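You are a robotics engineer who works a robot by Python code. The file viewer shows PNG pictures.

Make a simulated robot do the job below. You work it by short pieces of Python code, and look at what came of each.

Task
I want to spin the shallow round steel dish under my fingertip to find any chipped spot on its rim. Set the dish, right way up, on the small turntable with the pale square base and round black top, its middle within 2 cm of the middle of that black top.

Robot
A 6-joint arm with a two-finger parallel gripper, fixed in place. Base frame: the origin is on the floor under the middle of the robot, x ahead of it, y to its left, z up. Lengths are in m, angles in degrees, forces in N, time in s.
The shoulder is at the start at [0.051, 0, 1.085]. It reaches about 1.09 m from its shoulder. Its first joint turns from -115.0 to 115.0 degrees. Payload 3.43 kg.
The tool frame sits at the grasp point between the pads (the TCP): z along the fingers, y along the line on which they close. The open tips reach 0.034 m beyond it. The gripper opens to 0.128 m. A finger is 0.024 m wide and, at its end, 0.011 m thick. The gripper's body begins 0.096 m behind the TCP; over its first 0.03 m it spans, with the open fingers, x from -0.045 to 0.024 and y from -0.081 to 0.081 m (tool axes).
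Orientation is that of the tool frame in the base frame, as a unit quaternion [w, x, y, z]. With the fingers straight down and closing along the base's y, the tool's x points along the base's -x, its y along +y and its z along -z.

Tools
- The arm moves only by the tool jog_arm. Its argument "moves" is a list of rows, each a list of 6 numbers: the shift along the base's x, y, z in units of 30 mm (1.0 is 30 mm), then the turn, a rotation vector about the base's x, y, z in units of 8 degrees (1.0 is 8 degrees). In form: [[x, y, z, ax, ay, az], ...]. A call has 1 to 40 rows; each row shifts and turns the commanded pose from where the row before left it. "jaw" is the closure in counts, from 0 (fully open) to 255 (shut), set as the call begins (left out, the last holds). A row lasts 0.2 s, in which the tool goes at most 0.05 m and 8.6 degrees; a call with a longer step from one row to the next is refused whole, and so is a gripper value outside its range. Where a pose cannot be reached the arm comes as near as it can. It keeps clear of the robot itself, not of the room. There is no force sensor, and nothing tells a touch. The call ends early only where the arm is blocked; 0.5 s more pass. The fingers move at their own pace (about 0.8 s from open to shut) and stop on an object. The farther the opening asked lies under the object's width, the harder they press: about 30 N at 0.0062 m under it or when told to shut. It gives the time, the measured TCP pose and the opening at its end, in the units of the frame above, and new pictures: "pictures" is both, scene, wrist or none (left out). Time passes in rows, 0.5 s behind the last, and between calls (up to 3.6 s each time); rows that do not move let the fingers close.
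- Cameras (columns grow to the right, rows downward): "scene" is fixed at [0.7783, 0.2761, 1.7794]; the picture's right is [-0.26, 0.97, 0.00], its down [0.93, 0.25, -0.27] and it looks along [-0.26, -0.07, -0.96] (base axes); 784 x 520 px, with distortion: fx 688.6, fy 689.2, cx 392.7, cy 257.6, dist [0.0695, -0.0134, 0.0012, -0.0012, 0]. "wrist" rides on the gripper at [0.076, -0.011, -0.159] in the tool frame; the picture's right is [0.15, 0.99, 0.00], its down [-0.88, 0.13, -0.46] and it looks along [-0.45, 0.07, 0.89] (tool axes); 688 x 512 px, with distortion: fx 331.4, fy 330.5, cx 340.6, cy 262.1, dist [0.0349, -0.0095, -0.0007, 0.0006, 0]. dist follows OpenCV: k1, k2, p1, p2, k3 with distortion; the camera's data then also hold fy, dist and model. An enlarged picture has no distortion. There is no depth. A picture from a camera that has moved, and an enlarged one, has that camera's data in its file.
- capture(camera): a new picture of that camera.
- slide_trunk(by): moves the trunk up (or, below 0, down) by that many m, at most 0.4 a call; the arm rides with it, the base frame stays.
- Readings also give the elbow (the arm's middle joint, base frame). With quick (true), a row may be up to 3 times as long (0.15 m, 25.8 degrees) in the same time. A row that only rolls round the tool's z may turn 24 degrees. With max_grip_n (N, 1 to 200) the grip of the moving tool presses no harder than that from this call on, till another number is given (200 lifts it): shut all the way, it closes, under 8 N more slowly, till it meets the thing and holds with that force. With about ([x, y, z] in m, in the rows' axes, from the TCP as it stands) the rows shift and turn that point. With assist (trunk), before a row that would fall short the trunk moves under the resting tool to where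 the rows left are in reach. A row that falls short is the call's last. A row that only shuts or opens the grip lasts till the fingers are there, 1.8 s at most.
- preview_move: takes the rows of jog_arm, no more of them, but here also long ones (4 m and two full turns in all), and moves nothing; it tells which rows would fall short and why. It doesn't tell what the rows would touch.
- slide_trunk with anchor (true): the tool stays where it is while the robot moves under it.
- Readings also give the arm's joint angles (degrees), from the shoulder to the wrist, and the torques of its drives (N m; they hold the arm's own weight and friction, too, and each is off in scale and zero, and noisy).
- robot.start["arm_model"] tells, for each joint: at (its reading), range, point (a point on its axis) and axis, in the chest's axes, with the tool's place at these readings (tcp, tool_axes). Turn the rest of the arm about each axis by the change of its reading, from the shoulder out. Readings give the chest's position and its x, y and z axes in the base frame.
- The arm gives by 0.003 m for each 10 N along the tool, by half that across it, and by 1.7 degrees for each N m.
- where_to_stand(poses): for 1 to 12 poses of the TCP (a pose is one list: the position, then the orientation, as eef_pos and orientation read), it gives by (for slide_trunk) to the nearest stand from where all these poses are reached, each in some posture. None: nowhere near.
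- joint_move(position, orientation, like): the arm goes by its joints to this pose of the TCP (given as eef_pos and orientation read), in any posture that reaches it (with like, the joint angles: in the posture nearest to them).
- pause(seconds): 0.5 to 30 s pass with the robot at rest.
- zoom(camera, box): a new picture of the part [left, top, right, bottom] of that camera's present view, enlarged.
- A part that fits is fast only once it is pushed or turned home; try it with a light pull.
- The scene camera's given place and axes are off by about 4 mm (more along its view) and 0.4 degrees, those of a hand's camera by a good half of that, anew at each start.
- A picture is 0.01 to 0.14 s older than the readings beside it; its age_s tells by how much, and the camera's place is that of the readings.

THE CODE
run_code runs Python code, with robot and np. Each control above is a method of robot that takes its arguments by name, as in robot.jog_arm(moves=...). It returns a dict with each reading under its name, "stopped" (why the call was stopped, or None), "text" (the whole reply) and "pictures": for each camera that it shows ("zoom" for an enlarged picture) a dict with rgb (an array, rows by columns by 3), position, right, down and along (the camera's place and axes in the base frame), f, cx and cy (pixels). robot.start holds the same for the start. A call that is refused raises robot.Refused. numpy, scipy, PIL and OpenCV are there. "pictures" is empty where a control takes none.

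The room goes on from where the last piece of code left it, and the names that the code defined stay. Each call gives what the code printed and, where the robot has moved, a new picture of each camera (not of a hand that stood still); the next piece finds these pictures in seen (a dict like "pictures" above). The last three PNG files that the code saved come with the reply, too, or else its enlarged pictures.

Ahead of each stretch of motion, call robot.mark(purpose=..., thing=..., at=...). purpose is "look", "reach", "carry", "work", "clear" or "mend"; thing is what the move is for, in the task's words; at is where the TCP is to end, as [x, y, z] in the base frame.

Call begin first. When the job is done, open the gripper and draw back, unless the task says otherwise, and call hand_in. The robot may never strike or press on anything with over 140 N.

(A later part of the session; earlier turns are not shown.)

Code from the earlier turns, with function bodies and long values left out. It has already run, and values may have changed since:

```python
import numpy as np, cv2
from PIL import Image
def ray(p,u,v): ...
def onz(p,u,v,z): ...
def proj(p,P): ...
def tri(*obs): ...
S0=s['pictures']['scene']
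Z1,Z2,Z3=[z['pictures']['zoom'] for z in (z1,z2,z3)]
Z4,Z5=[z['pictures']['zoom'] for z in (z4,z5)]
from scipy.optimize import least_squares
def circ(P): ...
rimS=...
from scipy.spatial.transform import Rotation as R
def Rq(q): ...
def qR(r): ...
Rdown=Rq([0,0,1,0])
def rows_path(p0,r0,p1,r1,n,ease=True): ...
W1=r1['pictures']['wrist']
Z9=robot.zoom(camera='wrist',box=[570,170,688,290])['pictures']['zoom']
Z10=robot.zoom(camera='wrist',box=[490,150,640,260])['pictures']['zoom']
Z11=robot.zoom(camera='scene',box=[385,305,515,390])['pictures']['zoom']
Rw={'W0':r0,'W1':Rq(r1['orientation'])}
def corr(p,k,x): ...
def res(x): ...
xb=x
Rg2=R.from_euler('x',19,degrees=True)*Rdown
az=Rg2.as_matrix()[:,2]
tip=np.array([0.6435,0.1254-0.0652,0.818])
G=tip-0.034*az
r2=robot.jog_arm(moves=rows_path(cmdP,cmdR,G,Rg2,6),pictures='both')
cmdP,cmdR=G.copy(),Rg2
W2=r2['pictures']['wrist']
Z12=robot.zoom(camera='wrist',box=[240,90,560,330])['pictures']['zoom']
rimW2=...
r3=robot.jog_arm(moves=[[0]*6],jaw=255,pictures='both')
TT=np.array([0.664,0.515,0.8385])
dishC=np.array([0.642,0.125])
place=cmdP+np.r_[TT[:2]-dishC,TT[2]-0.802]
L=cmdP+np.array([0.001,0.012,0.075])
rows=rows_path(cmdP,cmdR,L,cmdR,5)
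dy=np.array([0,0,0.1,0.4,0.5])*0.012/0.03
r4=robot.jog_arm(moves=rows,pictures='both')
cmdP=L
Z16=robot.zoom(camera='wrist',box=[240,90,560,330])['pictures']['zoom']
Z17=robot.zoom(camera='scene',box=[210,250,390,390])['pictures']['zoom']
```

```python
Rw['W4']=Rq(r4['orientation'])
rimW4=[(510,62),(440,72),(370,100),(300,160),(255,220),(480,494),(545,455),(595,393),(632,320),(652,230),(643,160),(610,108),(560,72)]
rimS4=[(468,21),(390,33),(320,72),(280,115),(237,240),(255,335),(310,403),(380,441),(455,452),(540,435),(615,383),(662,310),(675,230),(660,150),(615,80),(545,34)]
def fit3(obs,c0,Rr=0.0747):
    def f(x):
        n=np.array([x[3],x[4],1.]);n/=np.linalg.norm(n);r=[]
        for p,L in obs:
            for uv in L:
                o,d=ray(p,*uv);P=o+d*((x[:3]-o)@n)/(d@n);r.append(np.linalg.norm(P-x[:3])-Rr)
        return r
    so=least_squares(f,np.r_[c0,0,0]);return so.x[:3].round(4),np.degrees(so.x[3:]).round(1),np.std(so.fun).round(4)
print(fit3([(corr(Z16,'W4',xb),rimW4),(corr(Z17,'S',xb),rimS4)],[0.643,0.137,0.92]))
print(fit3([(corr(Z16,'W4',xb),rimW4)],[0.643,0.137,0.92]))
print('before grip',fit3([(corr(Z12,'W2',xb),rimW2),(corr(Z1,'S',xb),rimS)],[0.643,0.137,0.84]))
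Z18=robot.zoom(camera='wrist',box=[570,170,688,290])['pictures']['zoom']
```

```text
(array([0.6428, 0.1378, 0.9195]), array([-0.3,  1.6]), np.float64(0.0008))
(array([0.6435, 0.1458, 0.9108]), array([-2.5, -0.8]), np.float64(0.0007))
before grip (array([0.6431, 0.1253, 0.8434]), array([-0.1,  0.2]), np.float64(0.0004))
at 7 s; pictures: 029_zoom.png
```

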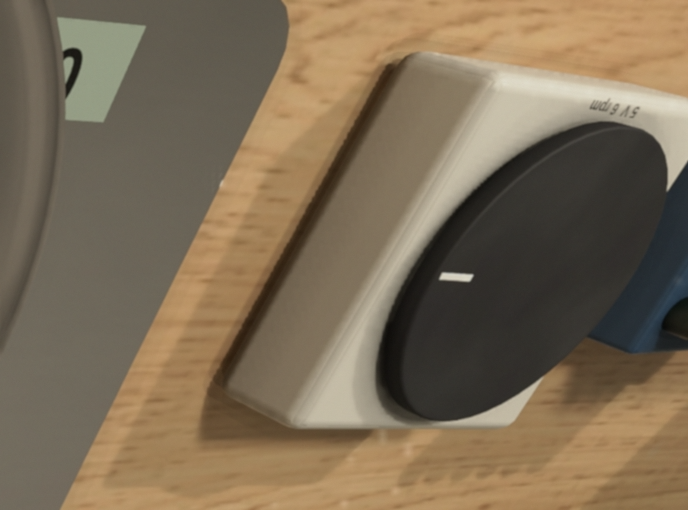

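```python
W4=r4['pictures']['wrist']
print('mark',tri((corr(Z2,'S',xb),302,228),(corr(Z18,'W4',xb),456,277)),tri((corr(Z9,'W1',xb),558,300),(corr(Z18,'W4',xb),456,277),(corr(Z4,'W0',xb),637,306)))
print('cloth',tri((corr(W1,'W1',xb),285,168),(corr(Z12,'W2',xb),56,216),(corr(W4,'W4',xb),232,160)))
def ortho(p,x0,x1,y0,y1,z,st=0.0005):
    xs,ys=np.meshgrid(np.arange(x0,x1,st),np.arange(y0,y1,st),indexing='ij')
    uv=proj(p,np.c_[xs.ravel(),ys.ravel(),np.full(xs.size,z)]).reshape(*xs.shape,2).astype(np.float32)
    return cv2.remap(np.ascontiguousarray(p['rgb']),uv[...,0],uv[...,1],cv2.INTER_LINEAR)
def hp(im):
    g=im.astype(np.float32).mean(2);g=cv2.GaussianBlur(g,(0,0),2)-cv2.GaussianBlur(g,(0,0),8);return (g-g.mean())/g.std()
def sweep(a,b,box):
    zs=np.arange(0.79,0.815,0.001);sc=[(hp(ortho(a,*box,z))*hp(ortho(b,*box,z))).mean() for z in zs];return zs[np.argmax(sc)].round(3),round(float(max(sc)),2)
cW1,cW2,cW4,cS0=corr(W1,'W1',xb),corr(W2,'W2',xb),corr(W4,'W4',xb),corr(S0,'S',xb)
print(sweep(cW1,cW2,(0.58,0.61,-0.15,0.04)),sweep(cW4,cW2,(0.58,0.61,-0.15,0.04)),sweep(cW4,cS0,(0.58,0.61,-0.15,0.04)))
print(sweep(corr(Z18,'W4',xb),corr(Z2,'S',xb),(0.60,0.74,0.412,0.44)),sweep(corr(Z9,'W1',xb),corr(Z2,'S',xb),(0.60,0.74,0.412,0.44)))
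ttW=[(612,122),(650,135),(667,180),(650,250),(600,328),(545,375),(480,411),(440,419),(408,400),(402,350),(425,285),(480,205),(550,147)]
for z in (0.835,0.8385,0.842):print(z,circ([onz(corr(Z18,'W4',xb),*q,z) for q in ttW]))
```

```text
mark (array([0.6636, 0.4764, 0.8399]), [0.0004, 0.0004]) (array([0.6633, 0.4767, 0.8389]), [0.0008, 0.001, 0.0002])
cloth (array([0.6263, 0.0165, 0.7921]), [0.0006, 0.0002, 0.0005])
(np.float64(0.805), 0.26) (np.float64(0.79), 0.07) (np.float64(0.808), 0.27)
(np.float64(0.804), 0.42) (np.float64(0.801), 0.46)
0.835 (array([0.6658, 0.523 ]), np.float64(0.0482), np.float64(0.0013))
0.8385 (array([0.6644, 0.5154]), np.float64(0.0475), np.float64(0.0013))
0.842 (array([0.663 , 0.5078]), np.float64(0.0468), np.float64(0.0013))
at 7 s; pictures: none, as the robot has not moved
```

```python
place=np.array([0.6648,0.439,0.8855])
H=place+[0,0,0.025]
Rg3=R.from_euler('x',19.6,degrees=True)*Rdown
n=14
rows=np.array(rows_path(cmdP,cmdR,H,Rg3,n))
t=np.linspace(0,1,n+1)
zz=cmdP[2]+(H[2]-cmdP[2])*t**2+0.012*np.sin(np.pi*t)
rows[:,2]=np.diff(zz)/0.03
print(np.abs(rows[:,:3]).max()*0.03)
print(robot.preview_move(moves=rows.tolist())['text'])
robot.mark(purpose='carry',thing='shallow round steel dish',at=[float(v) for v in place])
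r5=robot.jog_arm(moves=rows.tolist(),pictures='both');cmdP,cmdR=H,Rg3
print(r5['text'])
Z19=robot.zoom(camera='wrist',box=[240,90,560,330])['pictures']['zoom']
Z20=robot.zoom(camera='scene',box=[490,335,690,490])['pictures']['zoom']
```

```text
0.03752654134127714
every row is in reach
clock: 9.9
eef_pos: [0.6642, 0.442, 0.9103]
orientation: [0.0, 0.0, 0.985, 0.17]
width: 0.0052
joint angles: [-30.2, 46.8, 0.0, 76.2, 22.4, 49.1, 16.7]
joint torques: [0.28, -35.78, -0.48, -12.21, 0.79, -0.31, -0.1]
elbow: [0.3401, 0.1678, 1.3418]
joints allow a turn about the tool's z of: [150.0, -190.0]
trunk travel left (down, up): [-0.6, 0.19]
chest position: [0.0508, 0.0001, 1.0855]
chest axes: [[1.0, 0.0, -0.0001], [0.0, 1.0, -0.0002], [0.0001, 0.0002, 1.0]]
at 10 s; pictures: scene, wrist, 032_zoom.png, 033_zoom.png
```

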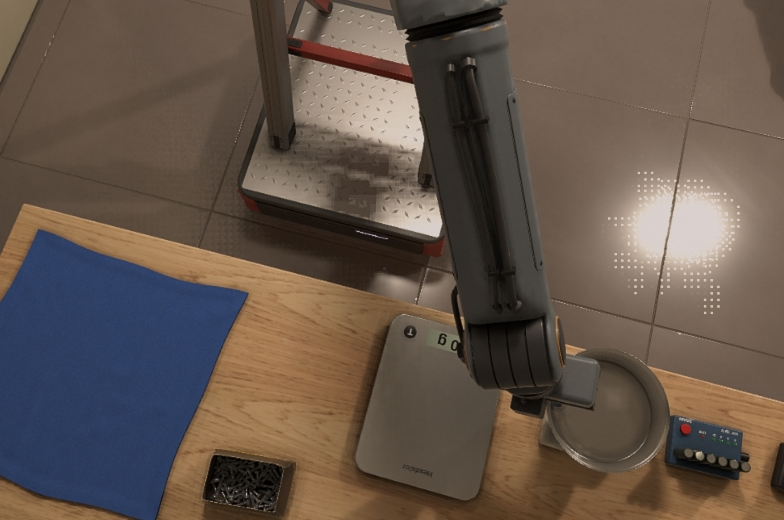

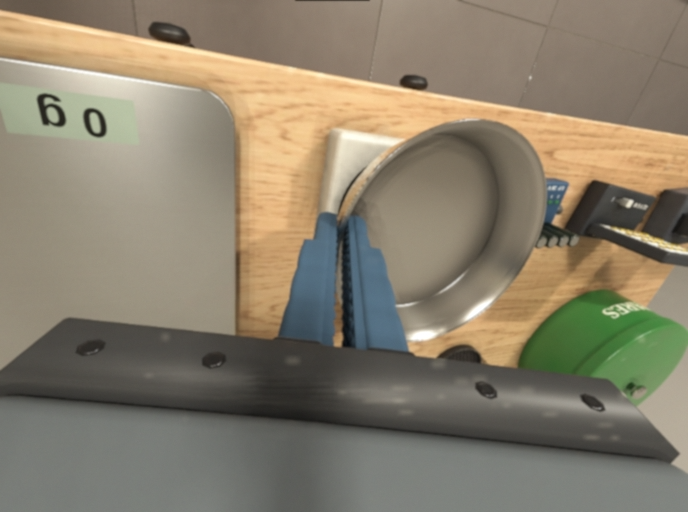

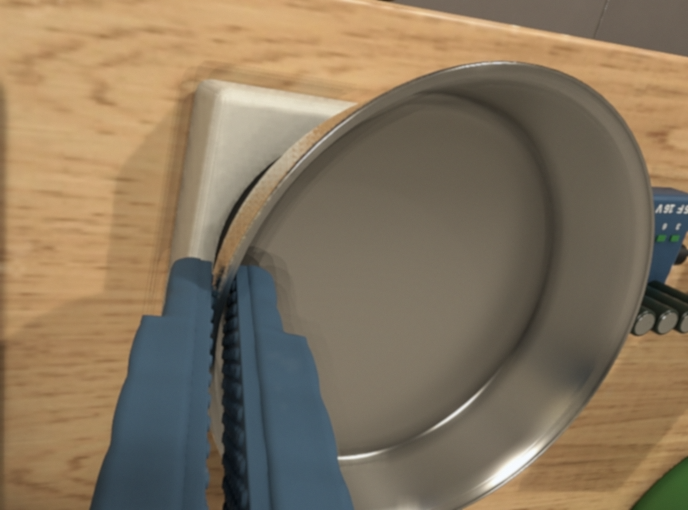

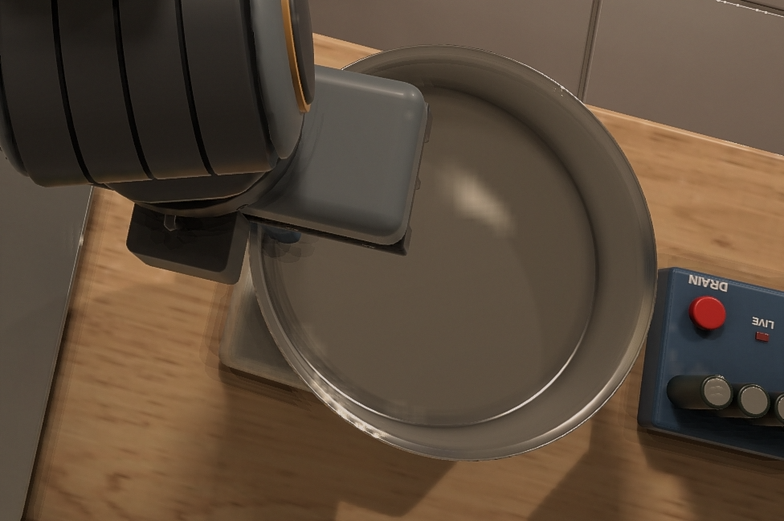

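```python
Rw['W5']=Rq(r5['orientation'])
rimS5=[(440,44),(380,53),(345,68),(520,58),(585,102),(635,175),(657,265),(640,350),(595,416),(535,451),(465,460),(385,443),(310,390),(265,320),(250,255)]
print(fit3([(corr(Z19,'W5',xb),rimW4),(corr(Z20,'S',xb),rimS5)],[0.664,0.517,0.905]))
for z in (0.90,0.905,0.91):print(z,circ([onz(corr(Z20,'S',xb),*q,z) for q in rimS5]))
print('base corner',tri((corr(Z19,'W5',xb),216,87),(corr(Z2,'S',xb),295,90),(corr(Z18,'W4',xb),497,77)))
c=corr(Z19,'W5',xb)
print('top edge radius',[np.linalg.norm(onz(c,*q,0.8385)[:2]-TT[:2]).round(4) for q in [(274,161),(245,193),(222,232)]])
print('d corners',tri((corr(r5['pictures']['wrist'],'W5',xb),133,100),(corr(Z11,'S',xb),520,211),(corr(Z10,'W1',xb),474,155)))
```

```text
(array([0.6616, 0.5148, 0.908 ]), array([-0.2,  1.3]), np.float64(0.0011))
0.9 (array([0.6598, 0.5168]), np.float64(0.0753), np.float64(0.0005))
0.905 (array([0.6605, 0.5155]), np.float64(0.0749), np.float64(0.0005))
0.91 (array([0.6612, 0.5141]), np.float64(0.0745), np.float64(0.0005))
base corner (array([0.6105, 0.4643, 0.8293]), [0.0015, 0.0013, 0.0004])
top edge radius [np.float64(0.0465), np.float64(0.0461), np.float64(0.047)]
d corners (array([0.6075, 0.3404, 0.8197]), [0.0014, 0.001, 0.0005])
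at 10 s; pictures: none, as the robot has not moved
```

```python
P2=cmdP+np.array([0.002,-0.0008,-0.0255])
robot.mark(purpose='carry',thing='shallow round steel dish',at=[float(v) for v in P2])
fr=[0.25,0.33,0.24,0.12,0.06]
r6=robot.jog_arm(moves=[list(np.r_[(P2-cmdP)*f/0.03,0,0,0]) for f in fr],pictures='both');cmdP=P2
print(r6['text'])
Z21=robot.zoom(camera='wrist',box=[240,90,560,330])['pictures']['zoom']
Z22=robot.zoom(camera='scene',box=[490,335,690,490])['pictures']['zoom']
```

```text
clock: 11.2
eef_pos: [0.666, 0.4378, 0.8854]
orientation: [-0.001, 0.001, 0.985, 0.171]
width: 0.0051
joint angles: [-29.9, 48.7, 0.0, 76.5, 23.6, 47.2, 15.0]
joint torques: [-0.57, -33.32, -0.5, -11.13, 0.35, -0.08, -0.07]
elbow: [0.3473, 0.1705, 1.328]
joints allow a turn about the tool's z of: [150.0, -180.0]
trunk travel left (down, up): [-0.6, 0.19]
chest position: [0.0508, -0.0, 1.0855]
chest axes: [[1.0, 0.0, 0.0], [0.0, 1.0, -0.0001], [0.0, 0.0001, 1.0]]
at 11 s; pictures: scene, wrist, 036_zoom.png, 037_zoom.png
```

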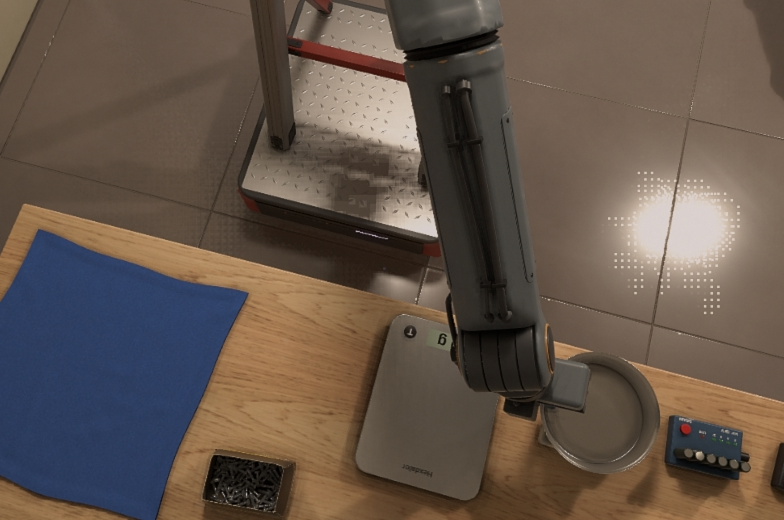

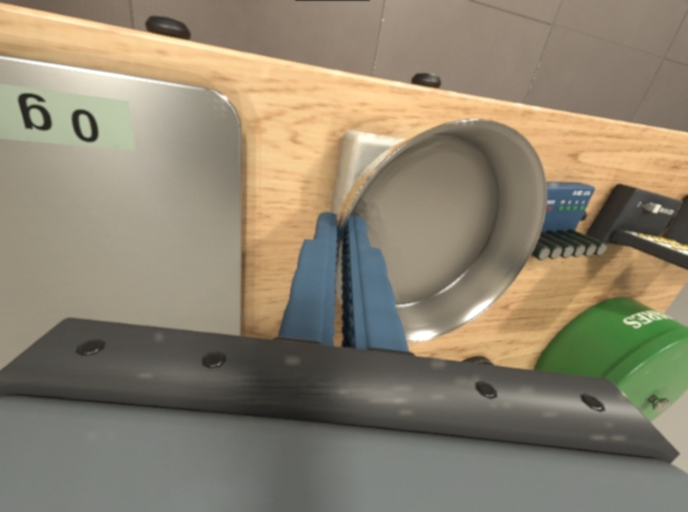

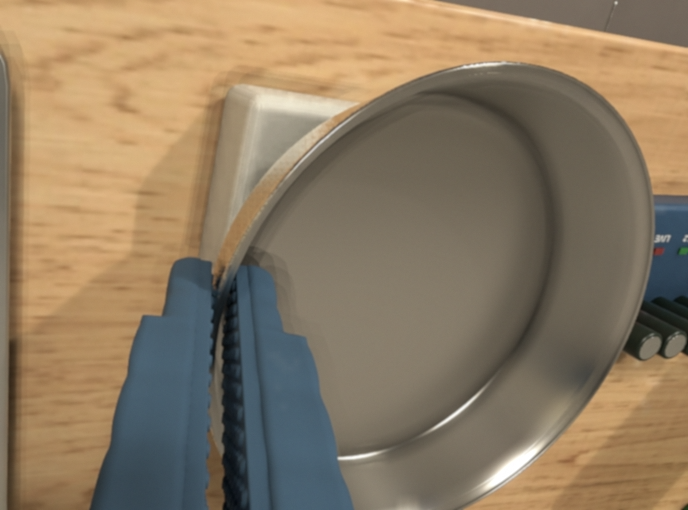

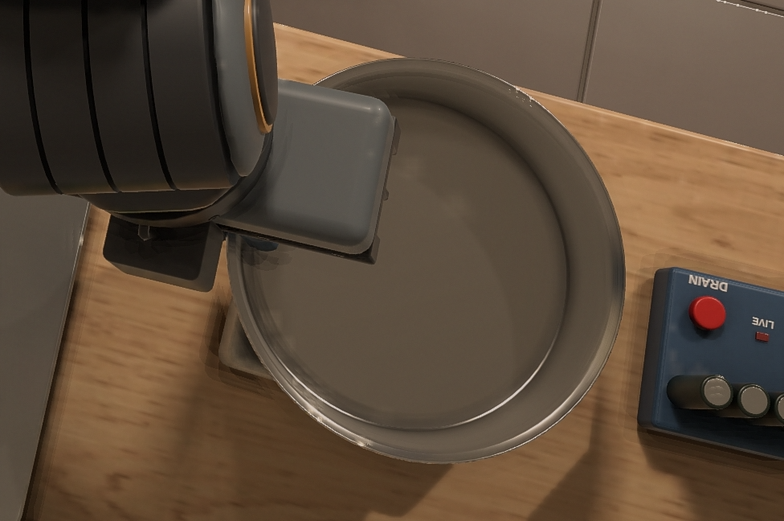

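```python
az=cmdR.as_matrix()[:,2]
A=cmdP-0.06*az
B=A+np.array([-0.06,-0.07,0.09])
robot.mark(purpose='clear',thing='shallow round steel dish',at=[float(v) for v in B])
r7=robot.jog_arm(moves=[[0]*6],jaw=175,pictures='wrist')
print(r7['width'])
if r7['width']>0.03:
    rows=[list(np.r_[(A-cmdP)*f/0.03,0,0,0]) for f in (0.15,0.35,0.5)]
    d=B-A
    steps=[np.array([-0.006,-0.013,0.028]),np.array([-0.015,-0.019,0.025]),np.array([-0.018,-0.018,0.019]),np.array([-0.014,-0.013,0.012]),np.array([-0.007,-0.007,0.006])]
    rows+=[list(np.r_[st/0.03,0,0,0]) for st in steps]
    r8=robot.jog_arm(moves=rows,pictures='both');cmdP=B
    print(r8['text'])
    Z23=robot.zoom(camera='scene',box=[490,335,690,490])['pictures']['zoom']
```

```text
0.04
clock: 14.3
eef_pos: [0.6075, 0.3473, 1.0294]
orientation: [0.0, 0.001, 0.985, 0.172]
width: 0.04
joint angles: [-25.3, 27.4, 0.0, 92.4, 22.3, 53.8, 13.1]
joint torques: [-0.71, -26.17, -0.37, -11.81, 0.36, -0.08, 0.01]
elbow: [0.2583, 0.0981, 1.4378]
joints allow a turn about the tool's z of: [160.0, -180.0]
trunk travel left (down, up): [-0.6, 0.19]
chest position: [0.0508, -0.0, 1.0854]
chest axes: [[1.0, 0.0, -0.0001], [0.0, 1.0, -0.0001], [0.0001, 0.0001, 1.0]]
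at 14 s; pictures: scene, wrist, 041_zoom.png
```

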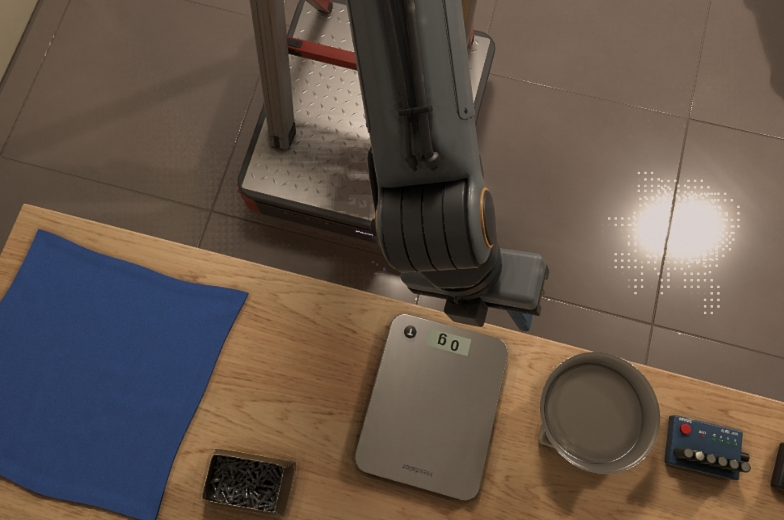

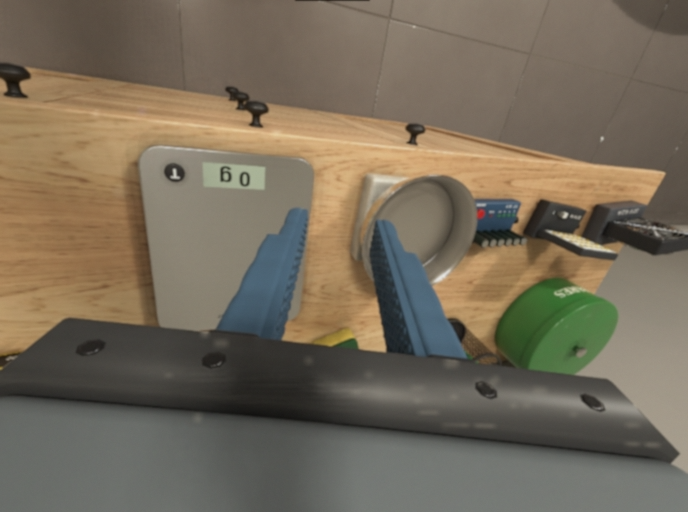

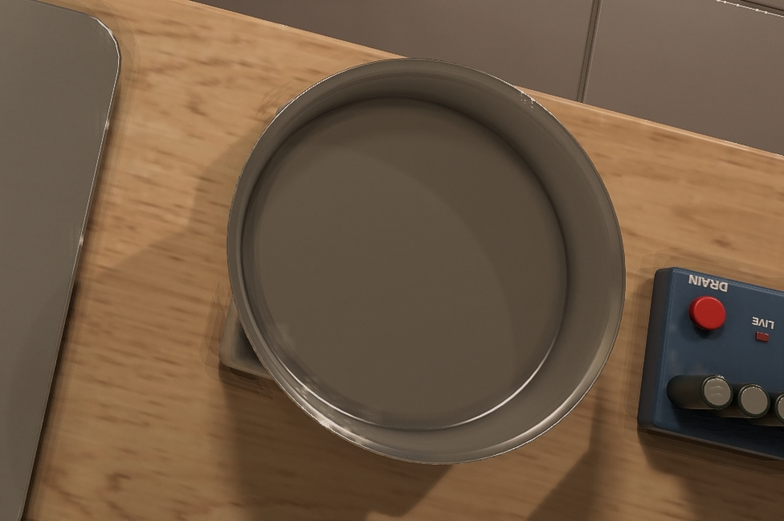

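```python
rimS8=[(410,58),(340,71),(280,110),(242,170),(227,245),(240,325),(285,398),(355,447),(440,464),(520,445),(585,394),(619,325),(624,260),(600,180),(550,113),(480,70)]
for z in (0.876,0.880,0.884):
    c=circ([onz(corr(Z23,'S',xb),*q,z) for q in rimS8]);print(z,c,'offset',np.linalg.norm(c[0]-TT[:2]).round(4))
Z24=robot.zoom(camera='wrist',box=[335,155,535,305])['pictures']['zoom']
a=robot.capture(camera='scene')['pictures']['scene']['rgb']
Image.fromarray(((a.astype(float)+S0['rgb'])/2).astype(np.uint8)).save('blend.png')
Image.fromarray(Z24['rgb']).save('w.png')
```

```text
0.876 (array([0.6628, 0.5137]), np.float64(0.0752), np.float64(0.0004)) offset 0.0018
0.88 (array([0.6633, 0.5126]), np.float64(0.0749), np.float64(0.0004)) offset 0.0025
0.884 (array([0.6638, 0.5116]), np.float64(0.0746), np.float64(0.0004)) offset 0.0034
at 14 s; pictures: blend.png, w.png
```

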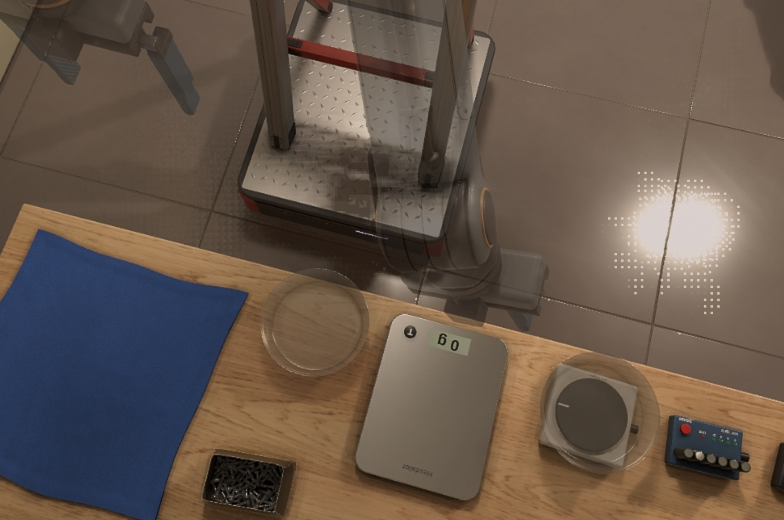

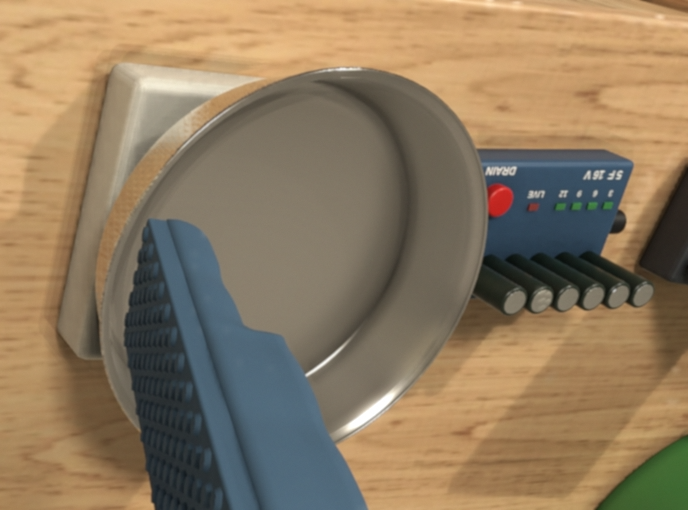

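Request:
hand_in()

```text
Handed in.
```

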